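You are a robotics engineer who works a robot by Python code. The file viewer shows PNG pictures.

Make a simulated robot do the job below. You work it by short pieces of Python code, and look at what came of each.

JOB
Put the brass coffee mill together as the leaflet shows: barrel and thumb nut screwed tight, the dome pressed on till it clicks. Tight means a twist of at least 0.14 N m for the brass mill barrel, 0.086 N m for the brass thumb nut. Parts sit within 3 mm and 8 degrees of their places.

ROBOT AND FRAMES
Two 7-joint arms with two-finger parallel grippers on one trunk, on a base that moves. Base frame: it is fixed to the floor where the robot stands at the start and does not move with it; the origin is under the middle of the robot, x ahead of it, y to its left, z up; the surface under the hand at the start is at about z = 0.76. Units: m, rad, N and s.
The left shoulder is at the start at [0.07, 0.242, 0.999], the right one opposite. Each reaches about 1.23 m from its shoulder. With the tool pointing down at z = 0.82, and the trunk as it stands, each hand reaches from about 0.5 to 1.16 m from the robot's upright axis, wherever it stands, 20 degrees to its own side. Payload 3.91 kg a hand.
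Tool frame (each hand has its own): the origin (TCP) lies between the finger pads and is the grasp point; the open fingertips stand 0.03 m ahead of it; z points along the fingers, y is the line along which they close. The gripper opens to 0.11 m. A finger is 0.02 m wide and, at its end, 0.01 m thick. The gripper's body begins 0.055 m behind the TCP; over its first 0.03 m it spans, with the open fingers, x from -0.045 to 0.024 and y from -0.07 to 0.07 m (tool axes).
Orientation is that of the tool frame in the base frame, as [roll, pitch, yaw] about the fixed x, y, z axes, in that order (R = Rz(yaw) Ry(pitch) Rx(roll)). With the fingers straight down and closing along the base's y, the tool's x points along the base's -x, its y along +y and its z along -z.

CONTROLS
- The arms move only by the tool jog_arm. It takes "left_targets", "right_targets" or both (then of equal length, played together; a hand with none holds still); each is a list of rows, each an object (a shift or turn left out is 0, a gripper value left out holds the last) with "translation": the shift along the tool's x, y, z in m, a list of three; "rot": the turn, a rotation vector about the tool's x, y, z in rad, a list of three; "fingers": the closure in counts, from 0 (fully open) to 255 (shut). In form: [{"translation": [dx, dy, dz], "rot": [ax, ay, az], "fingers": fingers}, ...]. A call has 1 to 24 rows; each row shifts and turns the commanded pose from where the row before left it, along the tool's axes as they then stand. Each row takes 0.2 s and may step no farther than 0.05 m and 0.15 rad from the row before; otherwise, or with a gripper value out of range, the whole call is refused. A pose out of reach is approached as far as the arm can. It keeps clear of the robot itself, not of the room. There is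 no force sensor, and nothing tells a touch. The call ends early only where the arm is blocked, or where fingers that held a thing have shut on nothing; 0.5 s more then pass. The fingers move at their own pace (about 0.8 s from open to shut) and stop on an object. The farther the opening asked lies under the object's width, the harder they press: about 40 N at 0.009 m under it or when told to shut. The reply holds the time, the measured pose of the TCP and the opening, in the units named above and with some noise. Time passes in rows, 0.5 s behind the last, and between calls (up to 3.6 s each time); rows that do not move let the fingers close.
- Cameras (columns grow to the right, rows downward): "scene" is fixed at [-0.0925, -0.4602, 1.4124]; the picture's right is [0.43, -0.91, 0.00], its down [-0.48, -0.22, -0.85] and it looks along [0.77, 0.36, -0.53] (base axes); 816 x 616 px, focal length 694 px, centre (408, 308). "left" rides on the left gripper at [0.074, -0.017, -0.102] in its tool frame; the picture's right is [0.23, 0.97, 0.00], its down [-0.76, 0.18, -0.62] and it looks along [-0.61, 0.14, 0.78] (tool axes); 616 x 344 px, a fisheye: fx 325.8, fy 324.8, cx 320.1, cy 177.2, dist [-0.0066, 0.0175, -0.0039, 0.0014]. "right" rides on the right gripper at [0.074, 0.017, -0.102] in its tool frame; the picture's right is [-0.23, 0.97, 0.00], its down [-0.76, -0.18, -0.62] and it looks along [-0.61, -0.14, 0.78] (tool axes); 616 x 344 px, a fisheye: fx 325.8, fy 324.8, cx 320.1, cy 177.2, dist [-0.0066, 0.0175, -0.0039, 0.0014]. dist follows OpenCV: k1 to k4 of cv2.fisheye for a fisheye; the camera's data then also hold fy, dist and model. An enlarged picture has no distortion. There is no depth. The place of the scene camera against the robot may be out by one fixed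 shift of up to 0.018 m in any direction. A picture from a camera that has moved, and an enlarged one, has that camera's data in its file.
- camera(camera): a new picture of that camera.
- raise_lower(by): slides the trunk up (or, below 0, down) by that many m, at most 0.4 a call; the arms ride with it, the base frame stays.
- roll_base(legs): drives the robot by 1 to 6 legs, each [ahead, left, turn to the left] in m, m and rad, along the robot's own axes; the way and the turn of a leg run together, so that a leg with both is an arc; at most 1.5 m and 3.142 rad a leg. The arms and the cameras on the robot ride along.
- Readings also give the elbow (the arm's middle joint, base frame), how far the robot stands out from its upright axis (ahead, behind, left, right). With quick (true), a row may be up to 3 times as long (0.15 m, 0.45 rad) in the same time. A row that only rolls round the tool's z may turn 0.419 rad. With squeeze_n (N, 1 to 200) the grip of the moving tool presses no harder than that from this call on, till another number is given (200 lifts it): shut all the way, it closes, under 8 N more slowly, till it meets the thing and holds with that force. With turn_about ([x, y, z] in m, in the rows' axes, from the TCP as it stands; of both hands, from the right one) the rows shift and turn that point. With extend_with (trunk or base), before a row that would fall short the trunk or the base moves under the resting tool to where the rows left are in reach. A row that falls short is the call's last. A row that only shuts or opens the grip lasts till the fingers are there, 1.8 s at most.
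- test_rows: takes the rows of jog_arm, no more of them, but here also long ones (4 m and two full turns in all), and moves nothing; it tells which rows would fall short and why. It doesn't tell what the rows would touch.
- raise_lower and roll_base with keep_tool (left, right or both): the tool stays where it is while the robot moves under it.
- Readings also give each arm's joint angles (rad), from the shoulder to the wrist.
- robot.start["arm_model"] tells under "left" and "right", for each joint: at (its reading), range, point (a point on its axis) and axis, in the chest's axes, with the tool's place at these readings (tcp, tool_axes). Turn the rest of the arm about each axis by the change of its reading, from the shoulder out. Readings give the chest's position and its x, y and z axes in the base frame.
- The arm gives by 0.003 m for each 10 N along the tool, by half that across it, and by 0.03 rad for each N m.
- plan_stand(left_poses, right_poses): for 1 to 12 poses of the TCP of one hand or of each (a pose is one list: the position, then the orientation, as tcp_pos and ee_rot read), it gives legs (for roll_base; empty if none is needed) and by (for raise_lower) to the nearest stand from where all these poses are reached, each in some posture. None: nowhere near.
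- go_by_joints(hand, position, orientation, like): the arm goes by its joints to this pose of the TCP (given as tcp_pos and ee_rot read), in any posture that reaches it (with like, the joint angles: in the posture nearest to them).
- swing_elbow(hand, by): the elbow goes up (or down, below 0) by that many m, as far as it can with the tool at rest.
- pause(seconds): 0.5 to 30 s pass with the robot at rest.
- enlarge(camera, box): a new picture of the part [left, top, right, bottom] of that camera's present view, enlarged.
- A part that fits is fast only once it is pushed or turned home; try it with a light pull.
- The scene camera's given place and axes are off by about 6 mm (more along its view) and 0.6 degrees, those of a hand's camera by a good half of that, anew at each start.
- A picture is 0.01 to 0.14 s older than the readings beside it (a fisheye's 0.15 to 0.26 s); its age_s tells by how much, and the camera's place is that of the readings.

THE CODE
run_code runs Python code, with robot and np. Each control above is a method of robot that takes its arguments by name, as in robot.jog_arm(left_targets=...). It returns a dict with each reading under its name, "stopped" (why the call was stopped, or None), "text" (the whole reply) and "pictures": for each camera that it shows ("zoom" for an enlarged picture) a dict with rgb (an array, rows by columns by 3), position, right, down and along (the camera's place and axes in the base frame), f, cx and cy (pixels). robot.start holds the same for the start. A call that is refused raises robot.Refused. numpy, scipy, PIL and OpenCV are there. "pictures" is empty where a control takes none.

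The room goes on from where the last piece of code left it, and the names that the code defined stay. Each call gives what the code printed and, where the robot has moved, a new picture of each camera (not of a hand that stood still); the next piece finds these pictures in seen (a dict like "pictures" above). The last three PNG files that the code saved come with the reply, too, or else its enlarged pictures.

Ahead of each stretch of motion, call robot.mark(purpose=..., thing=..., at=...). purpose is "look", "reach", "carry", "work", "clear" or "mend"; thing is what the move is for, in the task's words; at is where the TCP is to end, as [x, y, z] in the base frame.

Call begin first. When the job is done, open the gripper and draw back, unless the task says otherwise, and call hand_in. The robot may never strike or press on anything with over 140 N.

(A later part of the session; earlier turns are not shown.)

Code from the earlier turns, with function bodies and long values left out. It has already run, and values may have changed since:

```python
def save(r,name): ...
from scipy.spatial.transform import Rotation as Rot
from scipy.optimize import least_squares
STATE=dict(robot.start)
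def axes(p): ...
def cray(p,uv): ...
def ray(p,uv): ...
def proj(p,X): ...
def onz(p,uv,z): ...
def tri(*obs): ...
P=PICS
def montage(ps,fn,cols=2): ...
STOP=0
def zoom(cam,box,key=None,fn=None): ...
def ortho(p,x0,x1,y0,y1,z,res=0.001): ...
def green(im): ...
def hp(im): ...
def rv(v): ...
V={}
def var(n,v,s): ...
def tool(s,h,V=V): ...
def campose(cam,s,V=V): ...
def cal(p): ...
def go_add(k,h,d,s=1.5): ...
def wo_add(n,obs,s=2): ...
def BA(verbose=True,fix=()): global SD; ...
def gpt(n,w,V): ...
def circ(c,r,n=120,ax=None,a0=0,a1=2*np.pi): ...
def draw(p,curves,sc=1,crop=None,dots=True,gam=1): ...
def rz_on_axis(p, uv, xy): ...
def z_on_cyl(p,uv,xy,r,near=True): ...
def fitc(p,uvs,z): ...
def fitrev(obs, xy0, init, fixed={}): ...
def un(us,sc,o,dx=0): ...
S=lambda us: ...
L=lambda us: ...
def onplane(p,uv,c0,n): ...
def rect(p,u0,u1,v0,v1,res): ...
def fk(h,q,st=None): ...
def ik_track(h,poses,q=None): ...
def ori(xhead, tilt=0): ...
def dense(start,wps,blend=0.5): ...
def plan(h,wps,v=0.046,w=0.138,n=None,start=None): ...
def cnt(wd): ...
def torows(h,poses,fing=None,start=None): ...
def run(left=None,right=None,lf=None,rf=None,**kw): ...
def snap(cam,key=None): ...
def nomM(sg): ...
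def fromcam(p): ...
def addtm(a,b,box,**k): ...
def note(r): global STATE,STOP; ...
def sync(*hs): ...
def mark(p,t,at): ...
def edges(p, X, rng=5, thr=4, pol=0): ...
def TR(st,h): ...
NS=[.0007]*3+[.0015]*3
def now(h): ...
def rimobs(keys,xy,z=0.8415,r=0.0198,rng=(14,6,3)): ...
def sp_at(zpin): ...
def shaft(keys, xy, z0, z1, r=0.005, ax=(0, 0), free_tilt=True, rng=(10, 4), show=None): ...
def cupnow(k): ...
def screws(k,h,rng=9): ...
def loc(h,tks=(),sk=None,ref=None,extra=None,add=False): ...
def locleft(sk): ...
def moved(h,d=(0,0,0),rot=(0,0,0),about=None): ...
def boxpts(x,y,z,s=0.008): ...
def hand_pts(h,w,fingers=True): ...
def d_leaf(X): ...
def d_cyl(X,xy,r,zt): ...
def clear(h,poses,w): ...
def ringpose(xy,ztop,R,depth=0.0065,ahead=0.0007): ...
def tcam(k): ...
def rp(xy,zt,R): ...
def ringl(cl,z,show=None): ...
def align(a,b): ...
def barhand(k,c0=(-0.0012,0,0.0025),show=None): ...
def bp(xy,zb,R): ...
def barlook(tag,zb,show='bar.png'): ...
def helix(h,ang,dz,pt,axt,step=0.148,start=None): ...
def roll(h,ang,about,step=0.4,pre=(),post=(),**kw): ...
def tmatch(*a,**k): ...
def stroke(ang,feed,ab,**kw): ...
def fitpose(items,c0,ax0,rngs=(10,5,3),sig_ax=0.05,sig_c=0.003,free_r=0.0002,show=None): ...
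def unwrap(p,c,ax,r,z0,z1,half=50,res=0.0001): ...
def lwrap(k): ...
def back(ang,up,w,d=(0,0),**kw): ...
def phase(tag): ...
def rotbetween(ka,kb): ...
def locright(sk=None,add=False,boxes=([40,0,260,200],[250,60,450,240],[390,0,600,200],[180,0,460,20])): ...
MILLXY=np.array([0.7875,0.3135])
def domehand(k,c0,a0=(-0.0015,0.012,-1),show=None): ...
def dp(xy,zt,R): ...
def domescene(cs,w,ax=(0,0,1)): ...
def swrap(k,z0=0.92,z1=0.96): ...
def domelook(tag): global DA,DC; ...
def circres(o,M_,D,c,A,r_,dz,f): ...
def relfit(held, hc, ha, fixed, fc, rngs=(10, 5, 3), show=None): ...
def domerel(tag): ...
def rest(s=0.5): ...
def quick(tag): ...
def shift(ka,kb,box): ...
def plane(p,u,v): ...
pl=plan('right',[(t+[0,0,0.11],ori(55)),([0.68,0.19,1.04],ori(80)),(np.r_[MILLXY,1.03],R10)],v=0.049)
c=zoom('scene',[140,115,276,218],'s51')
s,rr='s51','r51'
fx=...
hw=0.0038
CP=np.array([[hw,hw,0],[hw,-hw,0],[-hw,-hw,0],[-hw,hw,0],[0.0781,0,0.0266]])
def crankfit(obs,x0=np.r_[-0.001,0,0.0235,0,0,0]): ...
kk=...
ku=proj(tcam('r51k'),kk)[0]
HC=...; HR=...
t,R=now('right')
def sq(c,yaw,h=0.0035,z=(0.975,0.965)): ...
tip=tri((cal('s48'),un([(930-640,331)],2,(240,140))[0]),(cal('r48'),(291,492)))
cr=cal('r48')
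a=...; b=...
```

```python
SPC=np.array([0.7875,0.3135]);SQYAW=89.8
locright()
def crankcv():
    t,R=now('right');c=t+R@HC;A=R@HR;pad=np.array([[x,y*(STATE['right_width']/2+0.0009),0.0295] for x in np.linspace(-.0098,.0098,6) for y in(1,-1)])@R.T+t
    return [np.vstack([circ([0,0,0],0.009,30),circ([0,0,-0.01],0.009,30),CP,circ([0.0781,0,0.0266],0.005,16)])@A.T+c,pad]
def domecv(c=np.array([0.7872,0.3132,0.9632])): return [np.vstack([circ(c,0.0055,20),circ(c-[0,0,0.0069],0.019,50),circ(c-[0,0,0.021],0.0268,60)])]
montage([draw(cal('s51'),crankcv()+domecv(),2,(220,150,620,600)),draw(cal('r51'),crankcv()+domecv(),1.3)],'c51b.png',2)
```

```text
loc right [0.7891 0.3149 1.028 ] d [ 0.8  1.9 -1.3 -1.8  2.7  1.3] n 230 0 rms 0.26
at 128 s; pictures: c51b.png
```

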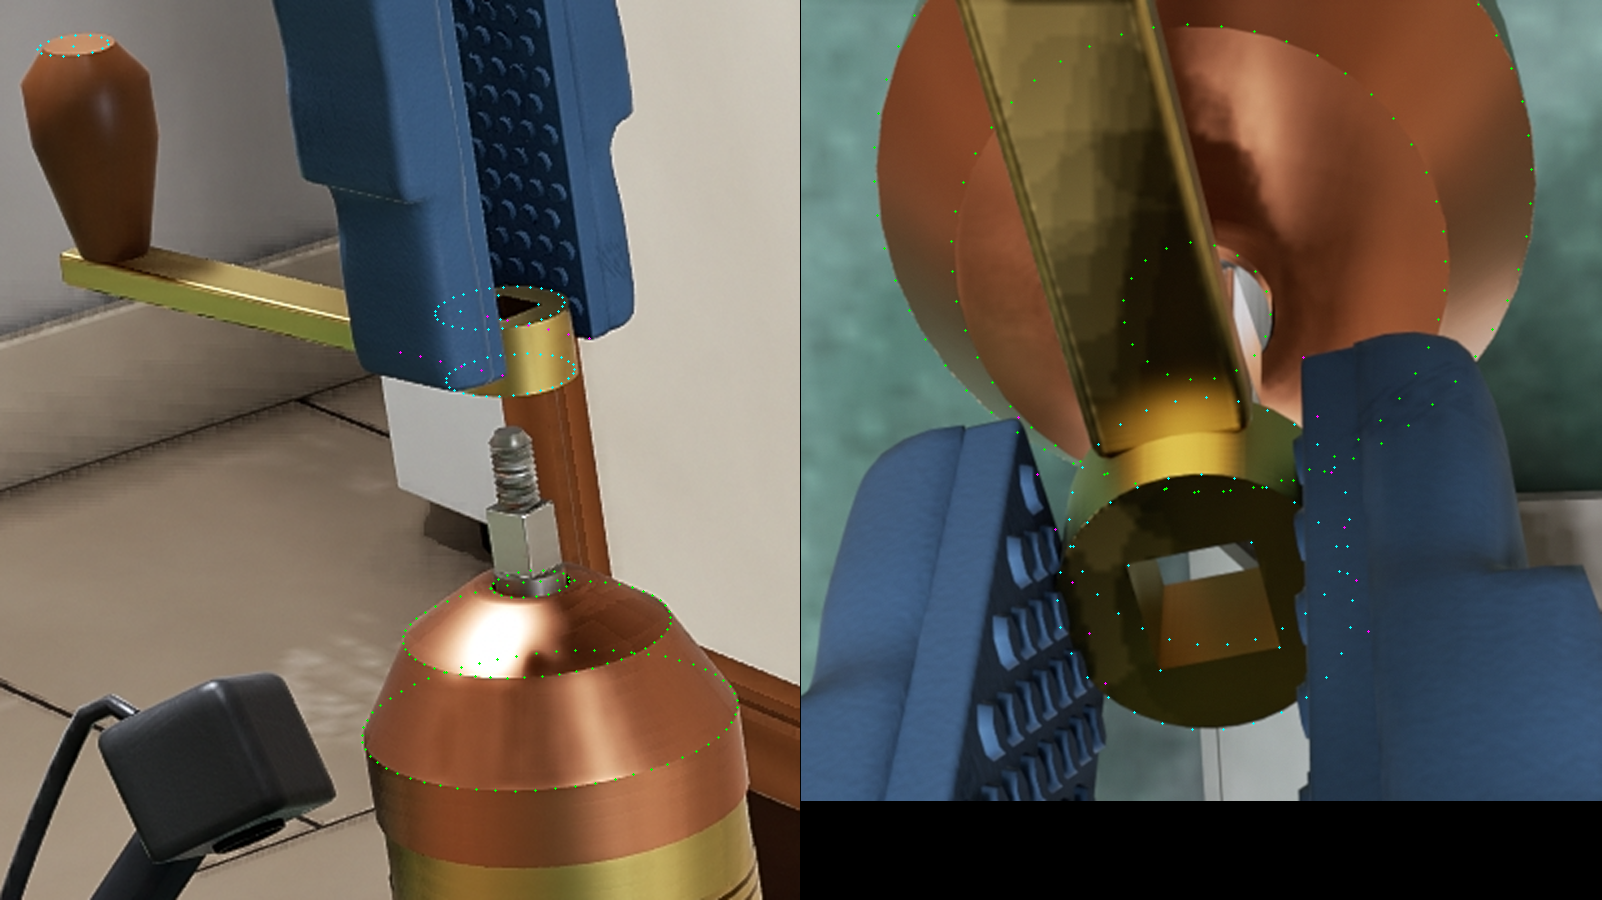

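```python
def relfit(held,hc,ha,fixed,fc,rngs=(10,5,3)):
    key=('n',STOP,'right');var(key,[0]*6,NS);x=np.r_[V[key],0,0,0];xp=x.copy();fc=np.array(fc,float)
    def geo(x):
        U=dict(V);U[key]=x[:6];t,R=tool(STOP,'right',U)
        return U,[(t+R@hc,align([0,0,1],R@ha))]*len(held)+[(fc+x[6:],np.eye(3))]*len(fixed)
    it=held+fixed
    for g_ in rngs:
        U,G=geo(x);V[key]=x[:6].copy();E=[]
        for (k,r_,dz,a0,a1,pol),(c,A) in zip(it,G):
            p=cal(k);e=edges(p,circ([0,0,dz],r_,max(8,int(abs(a1-a0)/5)),None,np.radians(a0),np.radians(a1))@A.T+c,g_ if p['cam']!='scene' else max(2,g_*0.6),pol=pol,thr=2.5);E.append(cray(p,e) if len(e) else np.zeros((0,3)))
        def f(x):
            U,G=geo(x);r=[(x[:6]-xp[:6])/NS*1.5,x[6:]/[0.0005,0.0005,0.0002]]
            for (k,r_,dz,*_),(c,A),D in zip(it,G,E):
                e=circres(*campose(P[k]['cam'],STOP,U),D,c,A,r_,dz,P[k]['f']);h=g_/2;r.append(0.5*np.sign(e)*h*np.sqrt(np.log1p((e/h)**2)))
            return np.concatenate(r)
        s=least_squares(f,x,x_scale=1e-3);x=s.x
    V[key]=x[:6].copy();U,G=geo(x);print('d',((x-xp)*1e3).round(1),'inl',(np.abs(s.fun)<0.75).mean().round(2),[len(e) for e in E]);print('held',G[0][0],G[0][1][:,2],'fixed',G[-1][0])
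    return G[0][0],G[0][1][:,2],G[-1][0]
DT=np.array([0.7872,0.3132,0.9632])
def crankrel(tag):
    s,rr='s'+tag,'r'+tag
    fx=[(s,0.019,-0.0069,160,290,0),(s,0.0268,-0.021,150,290,0),(s,0.0267,-0.0332,150,290,0),(rr,0.019,-0.0069,-10,70,0),(rr,0.019,-0.0069,145,175,0),(rr,0.0268,-0.021,-20,20,0),(rr,0.0268,-0.021,145,180,0)]
    return relfit([(s,0.009,-0.01,235,300,0),(s,0.009,0,240,370,0)],HC,HR[:,2],fx,DT,rngs=(6,4,3))
w,ax,dt=crankrel('51')
HC,HR=crankfit([('r51',0,(251,434)),('r51',1,(347,417)),('r51',2,(368,498)),('r51',3,(275,515)),('r51k',4,ku),('s51',4,(259,172))])
sync('right');R11=rv([0,0,np.radians(SQYAW)])@HR.T
def hp_(xy,zb): return (np.r_[xy,zb+0.01]-R11@HC,R11)
print(now('right')[0],hp_(SPC,0.988)[0],Rot.from_matrix(R11@now('right')[1].T).as_rotvec())
pl=plan('right',[hp_(dt[:2]+SPC-DT[:2],0.9885)],n=2);r=run(right=pl+[pl[-1]])
def cranklook(tag):
    zoom('right',[255,55,365,165],'r'+tag);zoom('right',[200,0,380,10],'r%sk'%tag);zoom('scene',[140,115,276,218],'s'+tag);locright();w,ax,dt=crankrel(tag);t,R=now('right')
    print('hub bottom - spindle',(w-0.01*ax)[:2]-(dt[:2]+SPC-DT[:2]),'zb',w[2]-0.01,'yaw',np.degrees(np.arctan2(*(R@HR)[1::-1,0])))
    montage([draw(cal('s'+tag),crankcv()+domecv(dt),2,(220,150,620,600)),draw(cal('r'+tag),crankcv()+domecv(dt),1.4)],'c%s.png'%tag,2);return w,ax,dt
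w,ax,dt=cranklook('52')
```

```text
d [ 0.1 -0.1 -0.2  0.4  0.5 -0.   0.3 -0.2  0. ] inl 0.99 [13, 26, 26, 27, 28, 14, 8, 7, 8]
held [0.7888 0.3126 1.0042] [-0.0014  0.0149  0.9999] fixed [0.7875 0.313  0.9632]
crank in hand [-0.0021 -0.      0.0235 -0.006  -0.0051  0.0054] [-0.6 -0.2  0.6  0.8 -0.7 -0.4 -0.5 -0.2  0.6 -0.1  0.5  0.1 -2.  -0.2]
[0.7891 0.3148 1.0277] [0.7877 0.3154 1.0215] [0.0113 0.0015 0.0895]
stop 52 t 128.6 stopped: None chest [0.0111, 0.0064, 0.9988] [0.0107, 0.0056, 0.9999]
  left [0.7868 0.3212 0.7957] err mm [-0.6  1.4  0.3] rot mrad [-1.  1.  0.] w 0.0511 q [ 1.17  1.1  -1.26  1.65  2.54 -1.07  1.74] elbow [0.33 0.71 0.91]
  right [0.7869 0.3138 1.0224] err mm [-1.1 -1.4  0.4] rot mrad [ 5. -1.  1.] w 0.0158 q [ 1.98 -0.11 -1.73  1.12 -1.12  1.56 -0.37] elbow [ 0.56 -0.15  1.2 ]
loc right [0.7872 0.3138 1.0231] d [  0.3  -0.1   0.8  -1.2  -0.2 -29.2] n 44 0 rms 2.07
d [-0.1  0.2 -0.1 -0.  -0.1 -0.   0.1  0.1  0.1] inl 0.93 [13, 26, 26, 26, 28, 13, 6, 8, 8]
held [0.7869 0.3121 0.9996] [-0.0011 -0.0041  1.    ] fixed [0.7873 0.3133 0.9633]
hub bottom - spindle [-0.0007 -0.0015] zb 0.9895921171399992 yaw 88.1842089160699
at 129 s; pictures: scene, right, c52.png
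```

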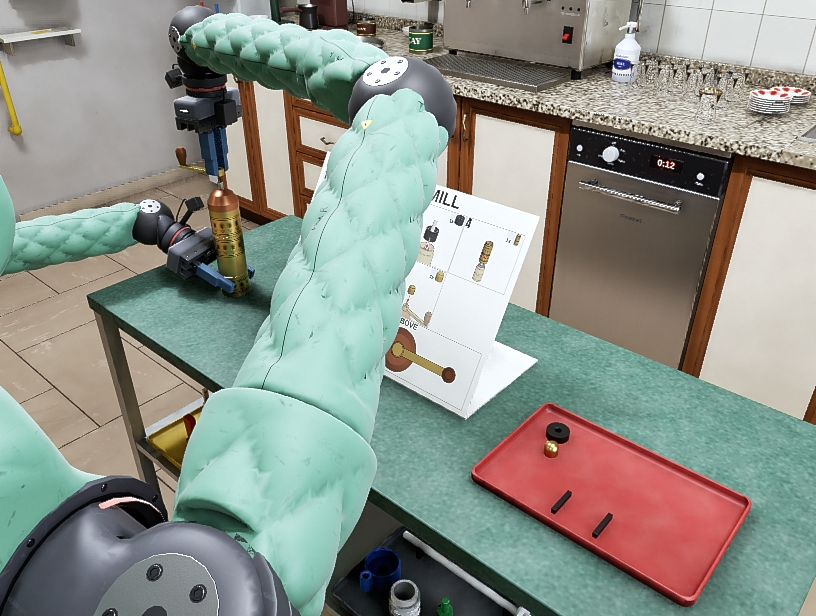

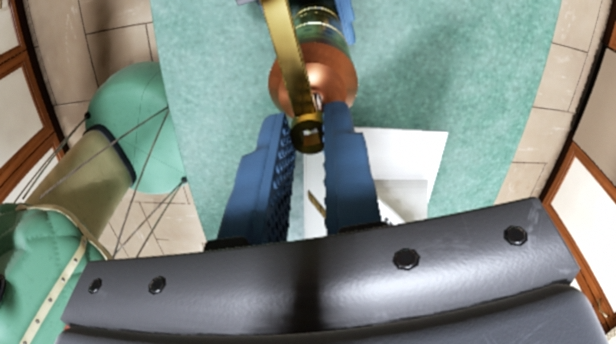

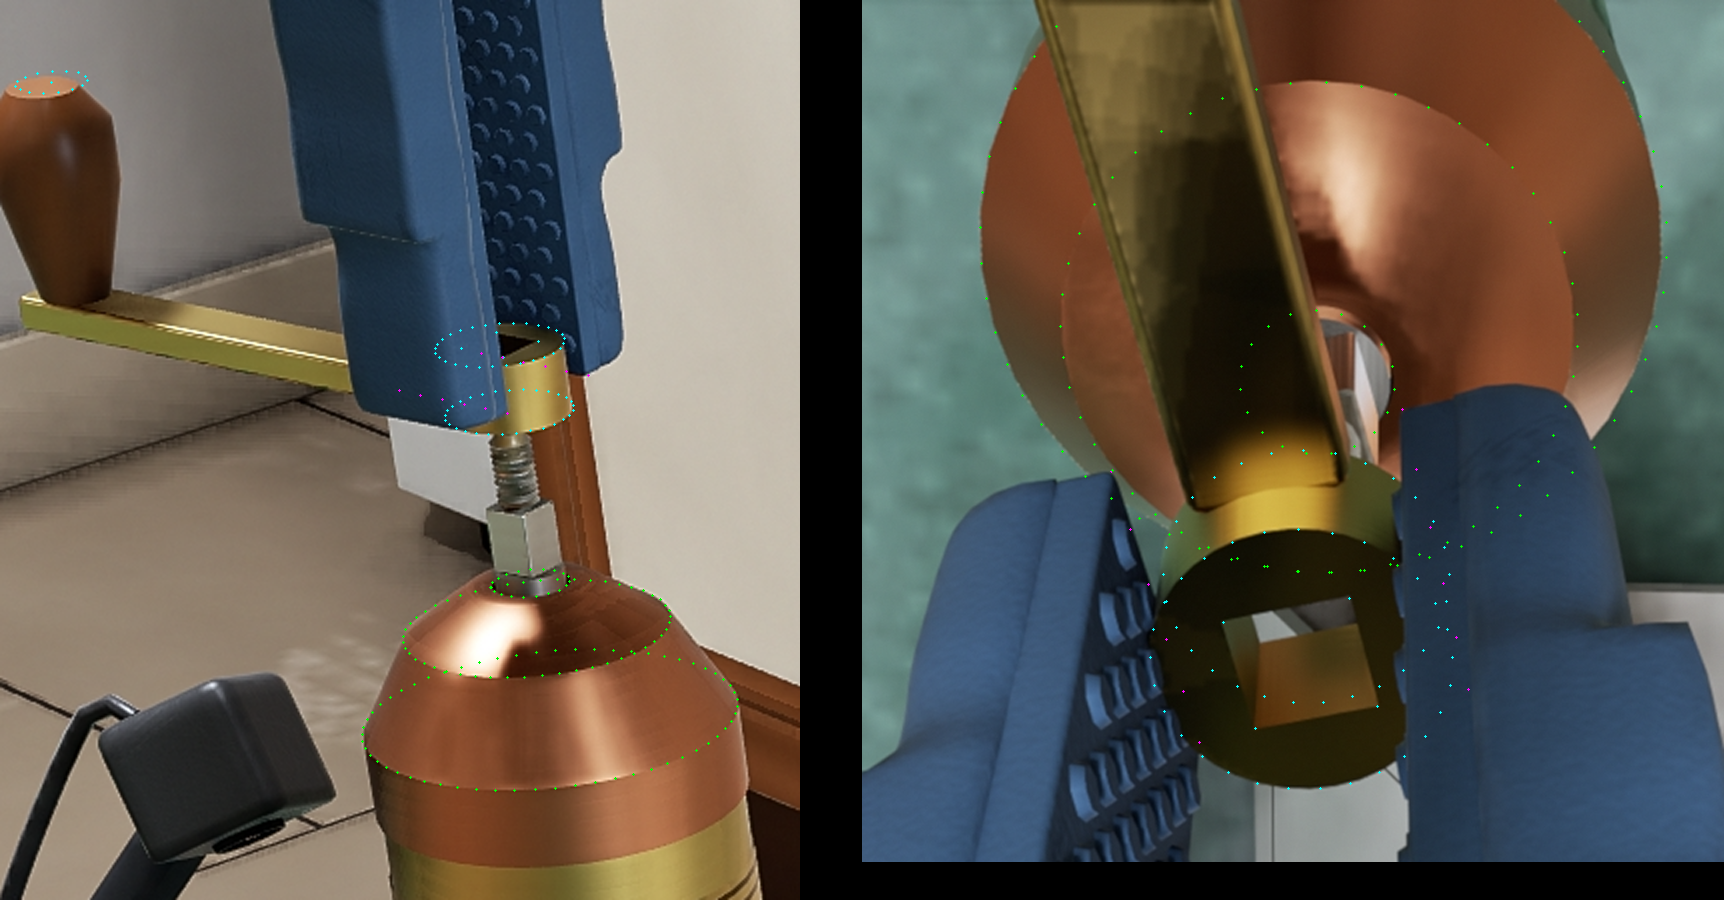

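```python
rest();w,ax,dt=cranklook('53')
```

```text
stop 53 t 129.1 stopped: None chest [0.011, 0.0064, 0.9988] [0.0106, 0.0056, 0.9999]
  left [0.7869 0.3212 0.7957] err mm [-0.6  1.4  0.3] rot mrad [-1.  1.  0.] w 0.0511 q [ 1.17  1.1  -1.26  1.65  2.54 -1.07  1.74] elbow [0.33 0.71 0.91]
  right [0.7868 0.3139 1.0229] err mm [-1.1 -1.3  0.9] rot mrad [ 5. -1.  0.] w 0.0158 q [ 1.98 -0.11 -1.73  1.12 -1.12  1.56 -0.37] elbow [ 0.56 -0.15  1.2 ]
loc right [0.7875 0.3141 1.0225] d [ 0.6  0.2 -0.3 -0.9  0.7  0.7] n 253 0 rms 0.18
d [-0.1  0.2  0.1 -0.1 -0.  -0.   0.2  0.1  0. ] inl 0.99 [13, 26, 26, 27, 28, 12, 7, 8, 8]
held [0.7872 0.3124 0.9991] [-0.    -0.004  1.   ] fixed [0.7874 0.3133 0.9632]
hub bottom - spindle [-0.0005 -0.0011] zb 0.9891477075071146 yaw 89.8492875367796
at 129 s; pictures: scene, c53.png
```

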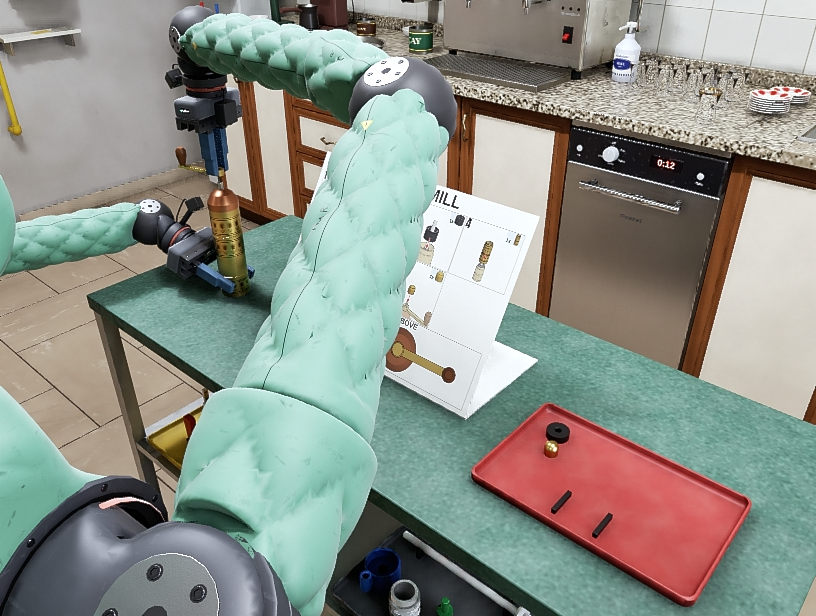

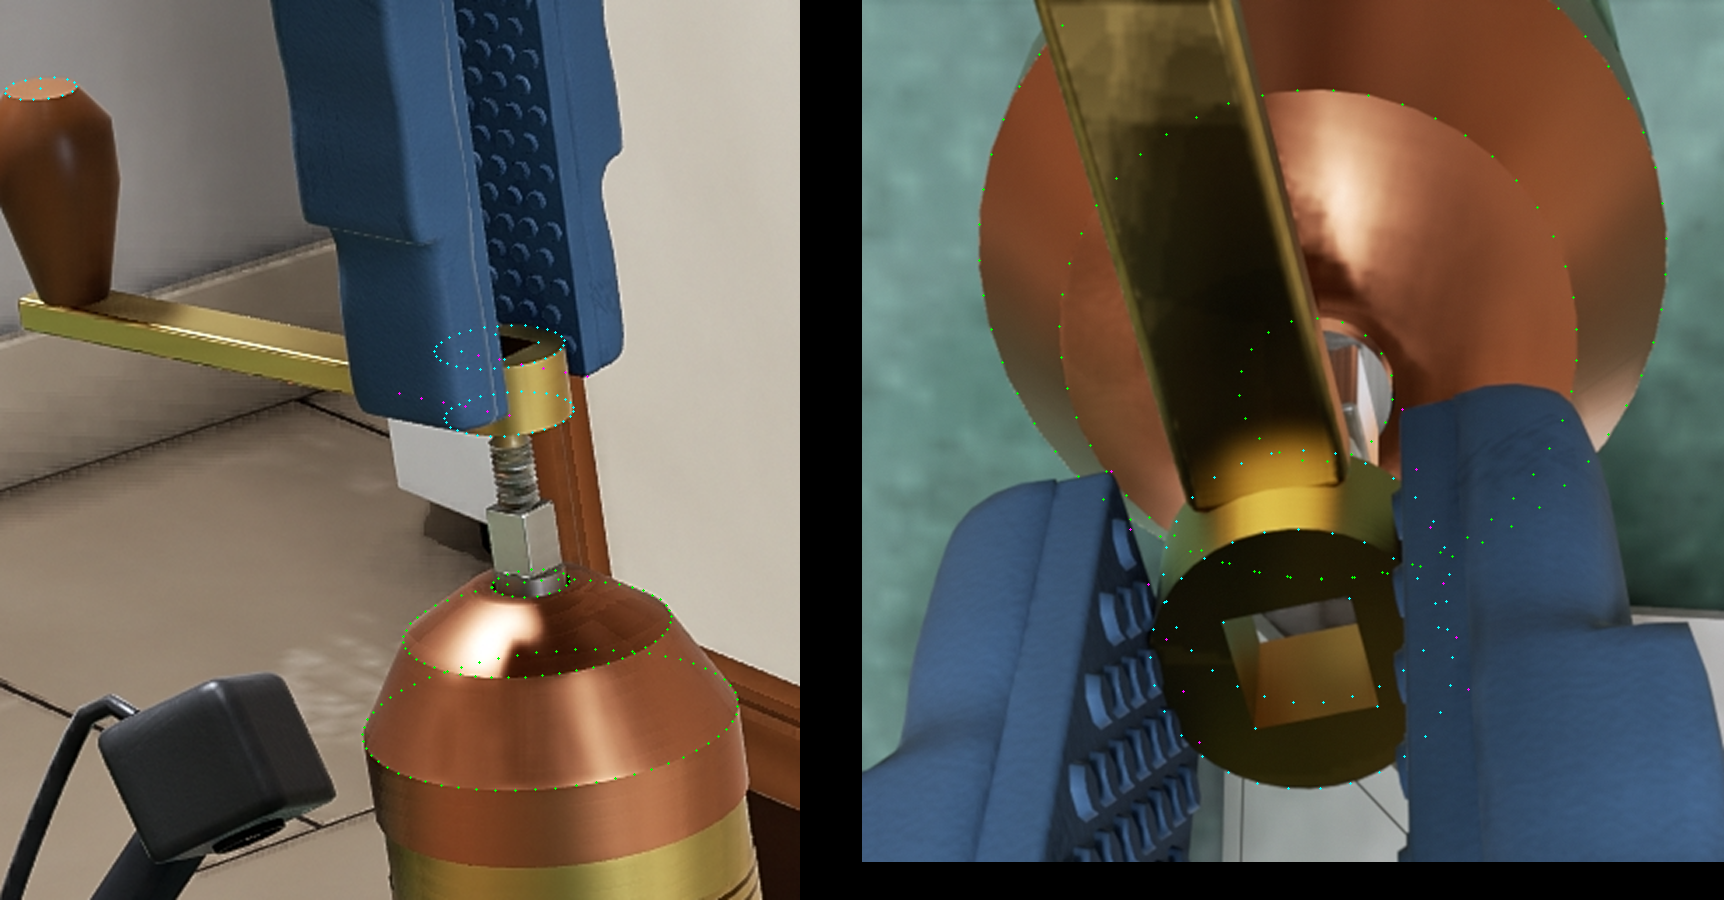

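```python
r=run(right=[moved('right',[0.00045,0.0011,-z]) for z in(0.0015,0.005,0.010,0.013)]);rest();w,ax,dt=cranklook('55')
```

```text
stop 54 t 130.2 stopped: None chest [0.0111, 0.0064, 0.9988] [0.0107, 0.0056, 0.9999]
  left [0.7868 0.3212 0.7957] err mm [-0.6  1.4  0.3] rot mrad [-1.  1.  0.] w 0.0511 q [ 1.17  1.1  -1.26  1.65  2.54 -1.07  1.74] elbow [0.33 0.71 0.91]
  right [0.7868 0.315  1.0085] err mm [-1.6 -1.3 -0.4] rot mrad [ 4. -1.  1.] w 0.0158 q [ 1.96 -0.11 -1.73  1.13 -1.13  1.54 -0.37] elbow [ 0.57 -0.15  1.2 ]
stop 55 t 130.7 stopped: None chest [0.011, 0.0064, 0.9988] [0.0106, 0.0056, 0.9999]
  left [0.7869 0.3212 0.7957] err mm [-0.6  1.4  0.3] rot mrad [-1.  1.  0.] w 0.0511 q [ 1.17  1.1  -1.26  1.65  2.54 -1.07  1.74] elbow [0.33 0.71 0.91]
  right [0.7867 0.315  1.0087] err mm [-1.7 -1.3 -0.2] rot mrad [ 4. -1.  1.] w 0.0158 q [ 1.96 -0.11 -1.73  1.13 -1.13  1.54 -0.37] elbow [ 0.56 -0.15  1.2 ]
loc right [0.7871 0.3161 1.0088] d [ 0.4  1.1  0.  -0.5  1.1  0.1] n 242 0 rms 0.17
d [-0.1  0.1  0.  -0.1 -0.  -0.   0.2  0.   0. ] inl 0.99 [13, 26, 26, 28, 28, 12, 6, 8, 8]
held [0.7869 0.3143 0.9853] [-0.0002 -0.0039  1.    ] fixed [0.7874 0.3132 0.9632]
hub bottom - spindle [-0.0008  0.0008] zb 0.9753192992060333 yaw 89.84085056040277
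at 131 s; pictures: scene, right, c55.png
```

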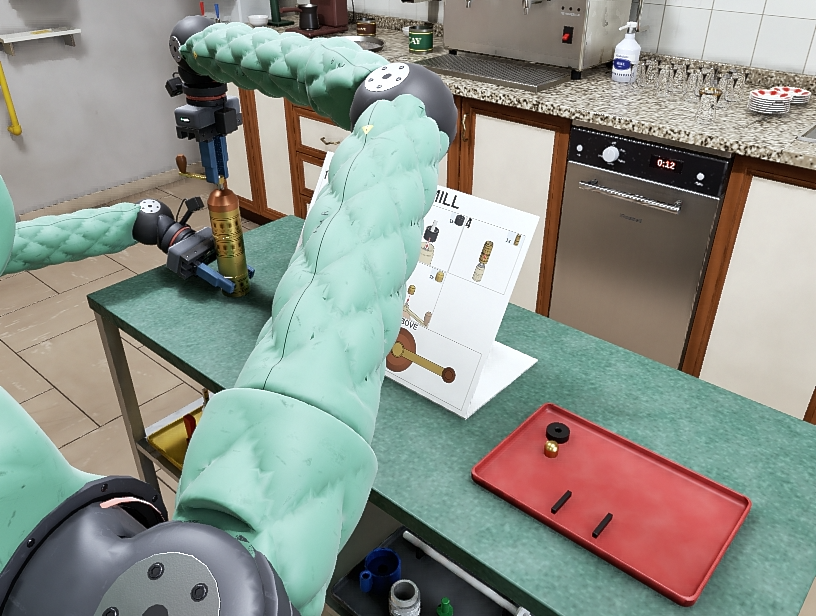

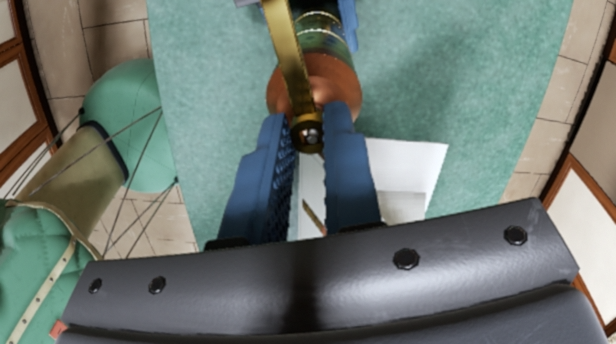

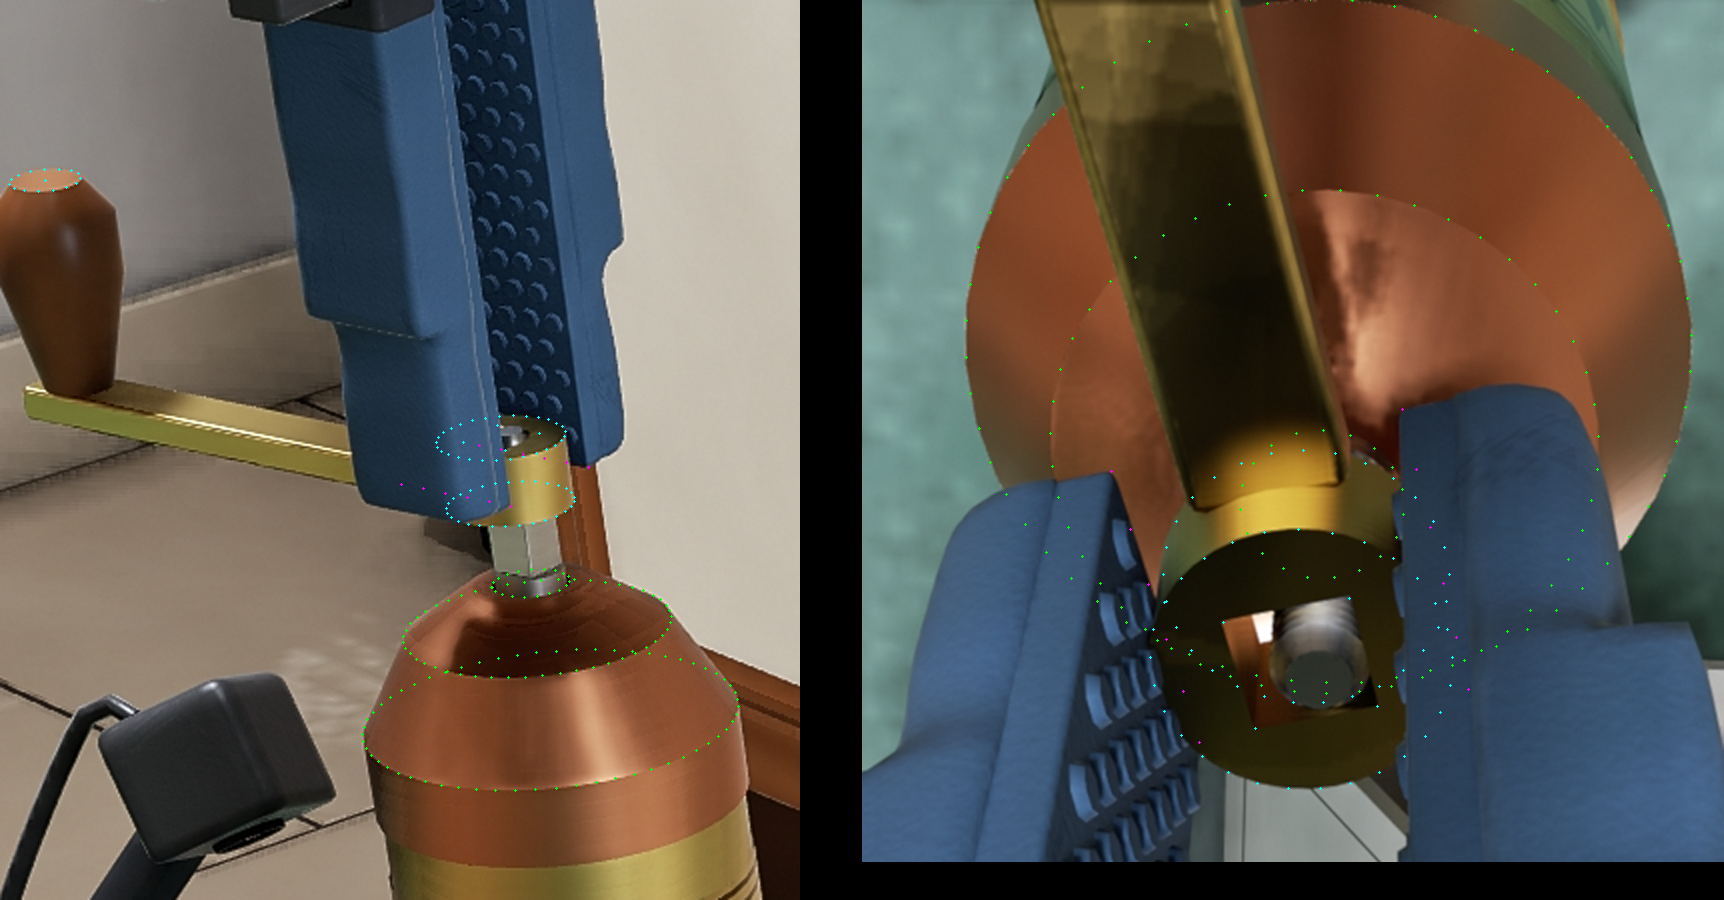

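```python
tp=onz(cal('r55'),un([(1323,679)],1.4,(0,0),862)[0],0.9862);print(tp-w)
r=run(right=[moved('right',[0.0007,-0.0007,0.0])]);rest();w,ax,dt=cranklook('57')
```

```text
[ 0.0012 -0.0008  0.0009]
stop 56 t 131.4 stopped: None chest [0.011, 0.0064, 0.9988] [0.0107, 0.0056, 0.9999]
  left [0.7868 0.3212 0.7956] err mm [-0.6  1.4  0.3] rot mrad [-1.  1.  0.] w 0.0511 q [ 1.17  1.1  -1.26  1.65  2.54 -1.07  1.74] elbow [0.33 0.71 0.91]
  right [0.7873 0.3148 1.0088] err mm [-1.8 -0.8 -0.1] rot mrad [ 6. -1.  0.] w 0.0158 q [ 1.96 -0.11 -1.73  1.13 -1.13  1.54 -0.37] elbow [ 0.57 -0.15  1.2 ]
stop 57 t 131.9 stopped: None chest [0.011, 0.0064, 0.9988] [0.0106, 0.0056, 0.9999]
  left [0.7868 0.3212 0.7957] err mm [-0.6  1.4  0.3] rot mrad [-1.  1.  0.] w 0.0511 q [ 1.17  1.1  -1.26  1.65  2.54 -1.07  1.74] elbow [0.33 0.71 0.91]
  right [0.7872 0.3148 1.0089] err mm [-1.9 -0.8 -0. ] rot mrad [ 6. -1.  0.] w 0.0158 q [ 1.96 -0.11 -1.73  1.13 -1.13  1.54 -0.37] elbow [ 0.57 -0.15  1.2 ]
loc right [0.7881 0.315  1.0089] d [ 0.9  0.2 -0.  -1.7  1.   0.2] n 244 0 rms 0.21
d [-0.1  0.1  0.  -0.1 -0.  -0.   0.2  0.   0. ] inl 0.98 [13, 26, 26, 28, 28, 13, 7, 8, 8]
held [0.7879 0.3132 0.9854] [ 0.     -0.0038  1.    ] fixed [0.7874 0.3132 0.9632]
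hub bottom - spindle [ 0.0001 -0.0003] zb 0.9754407376418354 yaw 89.83401377631455
at 132 s; pictures: scene, c57.png
```

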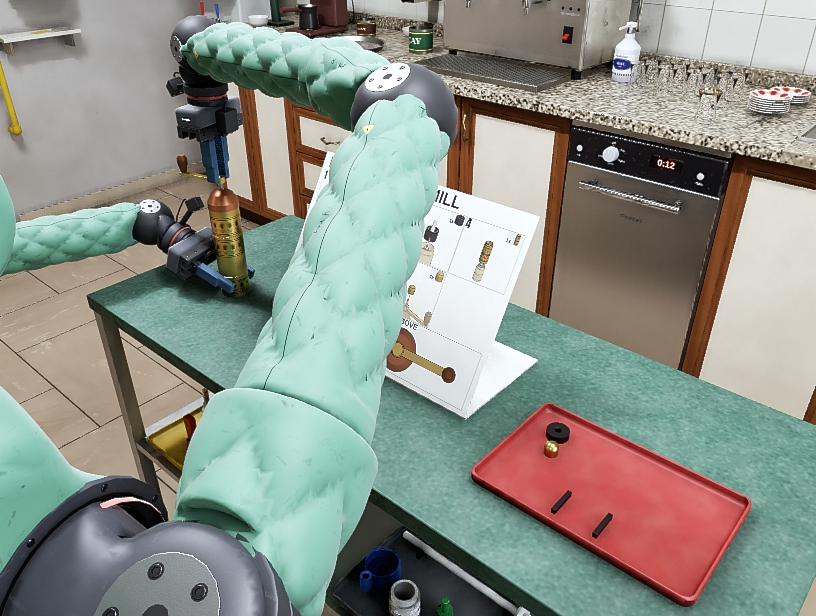

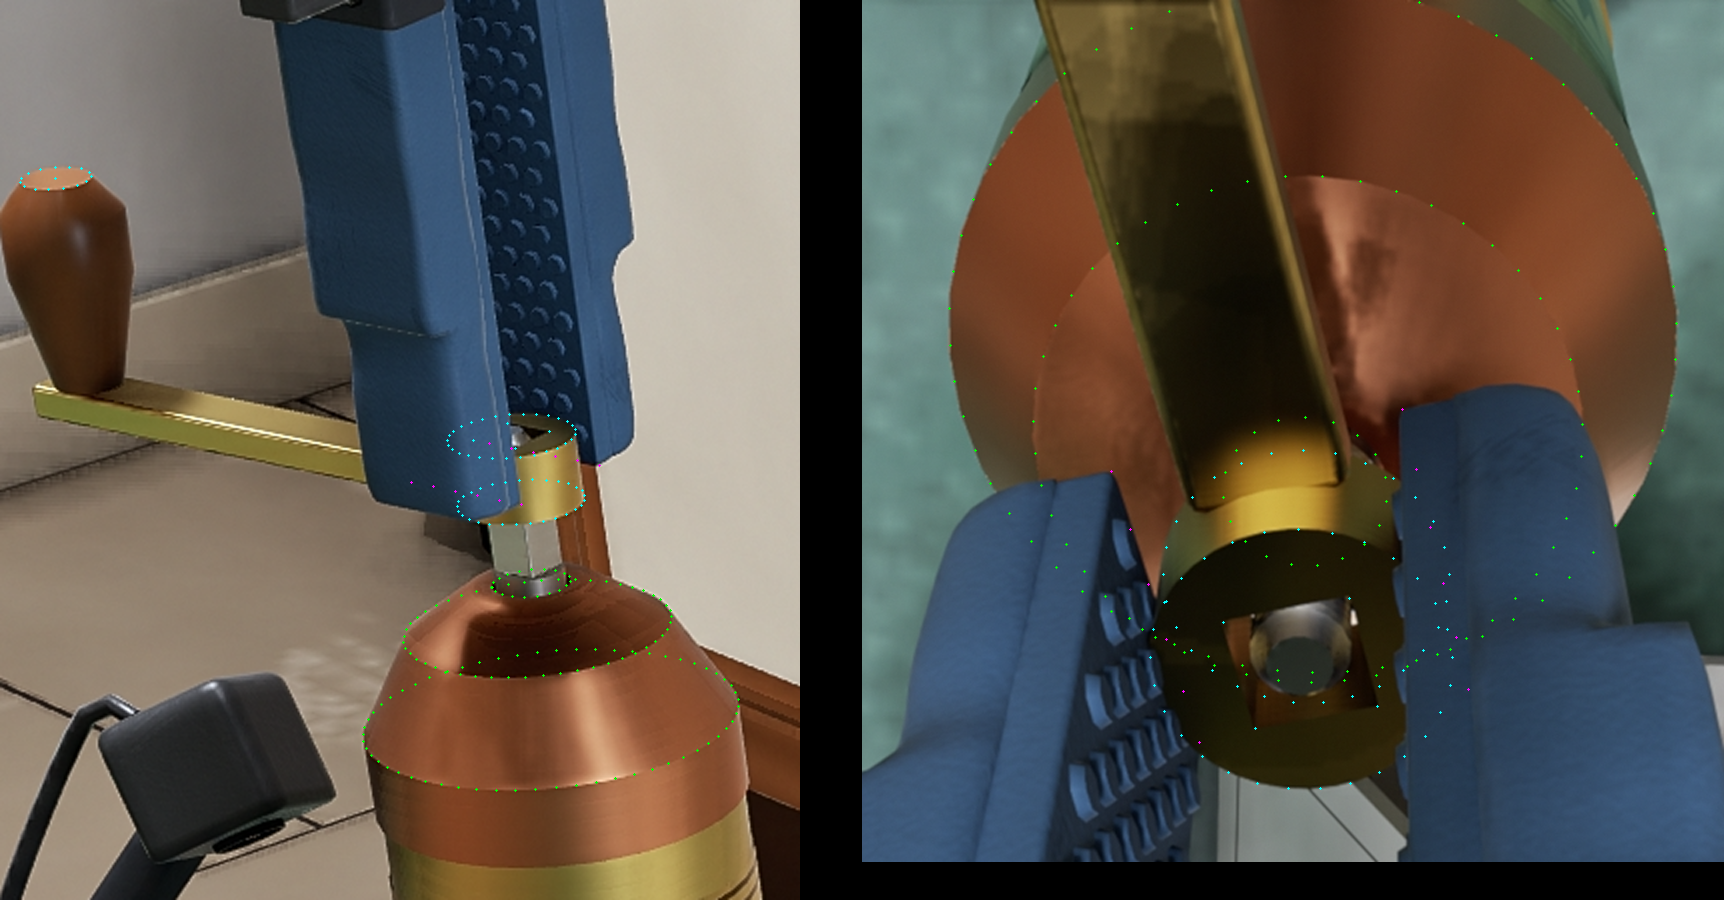

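```python
r=run(right=[moved('right',[0.0,0.0002,-z]) for z in(0.001,0.0035)]);rest();w,ax,dt=cranklook('59')
```

```text
stop 58 t 132.6 stopped: None chest [0.011, 0.0064, 0.9988] [0.0106, 0.0056, 0.9999]
  left [0.7869 0.3212 0.7957] err mm [-0.5  1.4  0.3] rot mrad [-0.  1.  1.] w 0.0511 q [ 1.17  1.1  -1.26  1.65  2.54 -1.07  1.74] elbow [0.33 0.71 0.91]
  right [0.7882 0.3146 1.0064] err mm [-0.9 -1.2  0.9] rot mrad [ 5. -2.  0.] w 0.0158 q [ 1.96 -0.11 -1.73  1.13 -1.13  1.54 -0.37] elbow [ 0.57 -0.15  1.2 ]
stop 59 t 133.1 stopped: None chest [0.011, 0.0064, 0.9988] [0.0106, 0.0056, 0.9999]
  left [0.7868 0.3212 0.7957] err mm [-0.6  1.4  0.3] rot mrad [0. 0. 1.] w 0.0511 q [ 1.17  1.1  -1.26  1.65  2.54 -1.07  1.74] elbow [0.33 0.71 0.91]
  right [0.7882 0.3146 1.0064] err mm [-0.9 -1.2  0.9] rot mrad [ 5. -2.  0.] w 0.0158 q [ 1.96 -0.11 -1.73  1.13 -1.13  1.54 -0.37] elbow [ 0.57 -0.15  1.2 ]
loc right [0.7885 0.3152 1.0063] d [ 0.3  0.6 -0.  -1.1  2.   0.5] n 244 0 rms 0.19
d [-0.2  0.2  0.1 -0.1 -0.1 -0.   0.2  0.   0. ] inl 0.99 [13, 26, 26, 26, 28, 10, 6, 8, 8]
held [0.7881 0.3135 0.9829] [ 0.0001 -0.0041  1.    ] fixed [0.7874 0.3132 0.9632]
hub bottom - spindle [ 0.0004 -0.    ] zb 0.9729153648372401 yaw 89.83672865278794
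at 133 s; pictures: scene, c59.png
```

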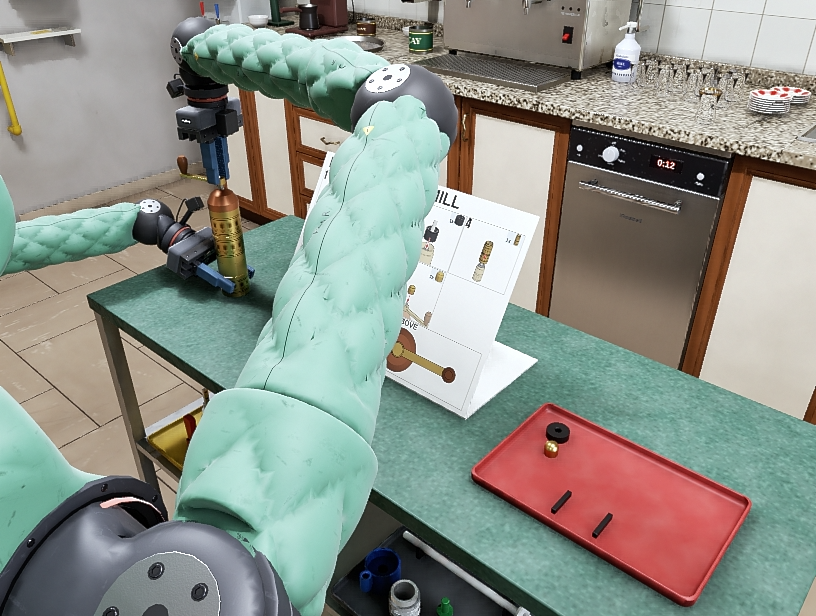

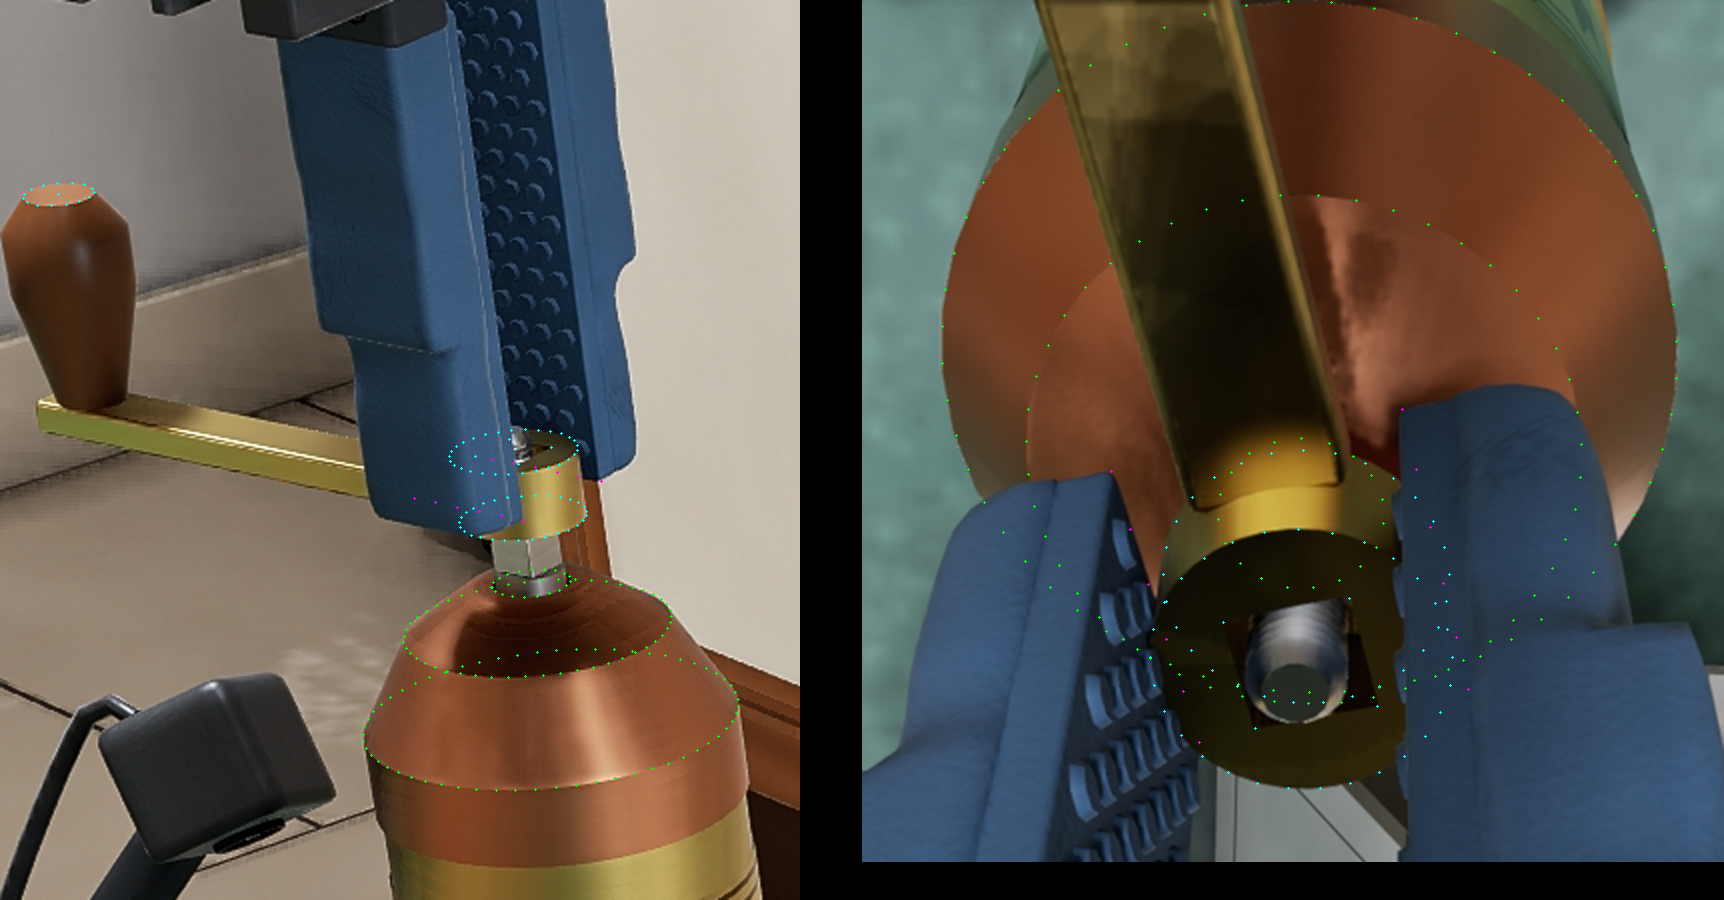

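```python
mark('work','crank',np.r_[MILLXY,0.9985])
r=run(right=[moved('right',[-0.0002,-0.0001,-z]) for z in(0.004,0.0075,0.0098)]);rest();w,ax,dt=cranklook('61')
```

```text
stop 60 t 134.0 stopped: None chest [0.0106, 0.0062, 0.9989] [0.0103, 0.0054, 0.9999]
  left [0.7869 0.3212 0.7957] err mm [-0.6  1.4  0.3] rot mrad [-2.  1.  2.] w 0.0511 q [ 1.17  1.1  -1.26  1.65  2.55 -1.07  1.74] elbow [0.33 0.71 0.9 ]
  right [0.7876 0.3152 0.9993] err mm [-1.3 -0.5  3.6] rot mrad [ 5. -2.  0.] w 0.0158 q [ 1.96 -0.11 -1.74  1.14 -1.14  1.54 -0.36] elbow [ 0.57 -0.15  1.19]
stop 61 t 134.5 stopped: None chest [0.0105, 0.0062, 0.9989] [0.0101, 0.0054, 0.9999]
  left [0.7869 0.3213 0.7957] err mm [-0.5  1.5  0.3] rot mrad [-2.  2.  2.] w 0.0511 q [ 1.17  1.1  -1.26  1.65  2.55 -1.08  1.74] elbow [0.33 0.71 0.9 ]
  right [0.7878 0.3152 0.9993] err mm [-1.1 -0.5  3.6] rot mrad [ 4. -2. -0.] w 0.0158 q [ 1.96 -0.11 -1.74  1.14 -1.14  1.54 -0.37] elbow [ 0.57 -0.15  1.19]
loc right [0.7882 0.3154 0.9988] d [ 0.4  0.2 -0.5 -1.   1.4  0.3] n 238 0 rms 0.17
d [-0.1  0.1  0.1 -0.1 -0.  -0.   0.4  0.3  0.1] inl 0.99 [13, 26, 26, 25, 28, 6, 3, 8, 8]
held [0.7879 0.3136 0.9754] [-0.0007 -0.0028  1.    ] fixed [0.7876 0.3135 0.9633]
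hub bottom - spindle [ 0.     -0.0002] zb 0.9653814139183039 yaw 89.81602487467764
at 135 s; pictures: scene, right, c61.png
```

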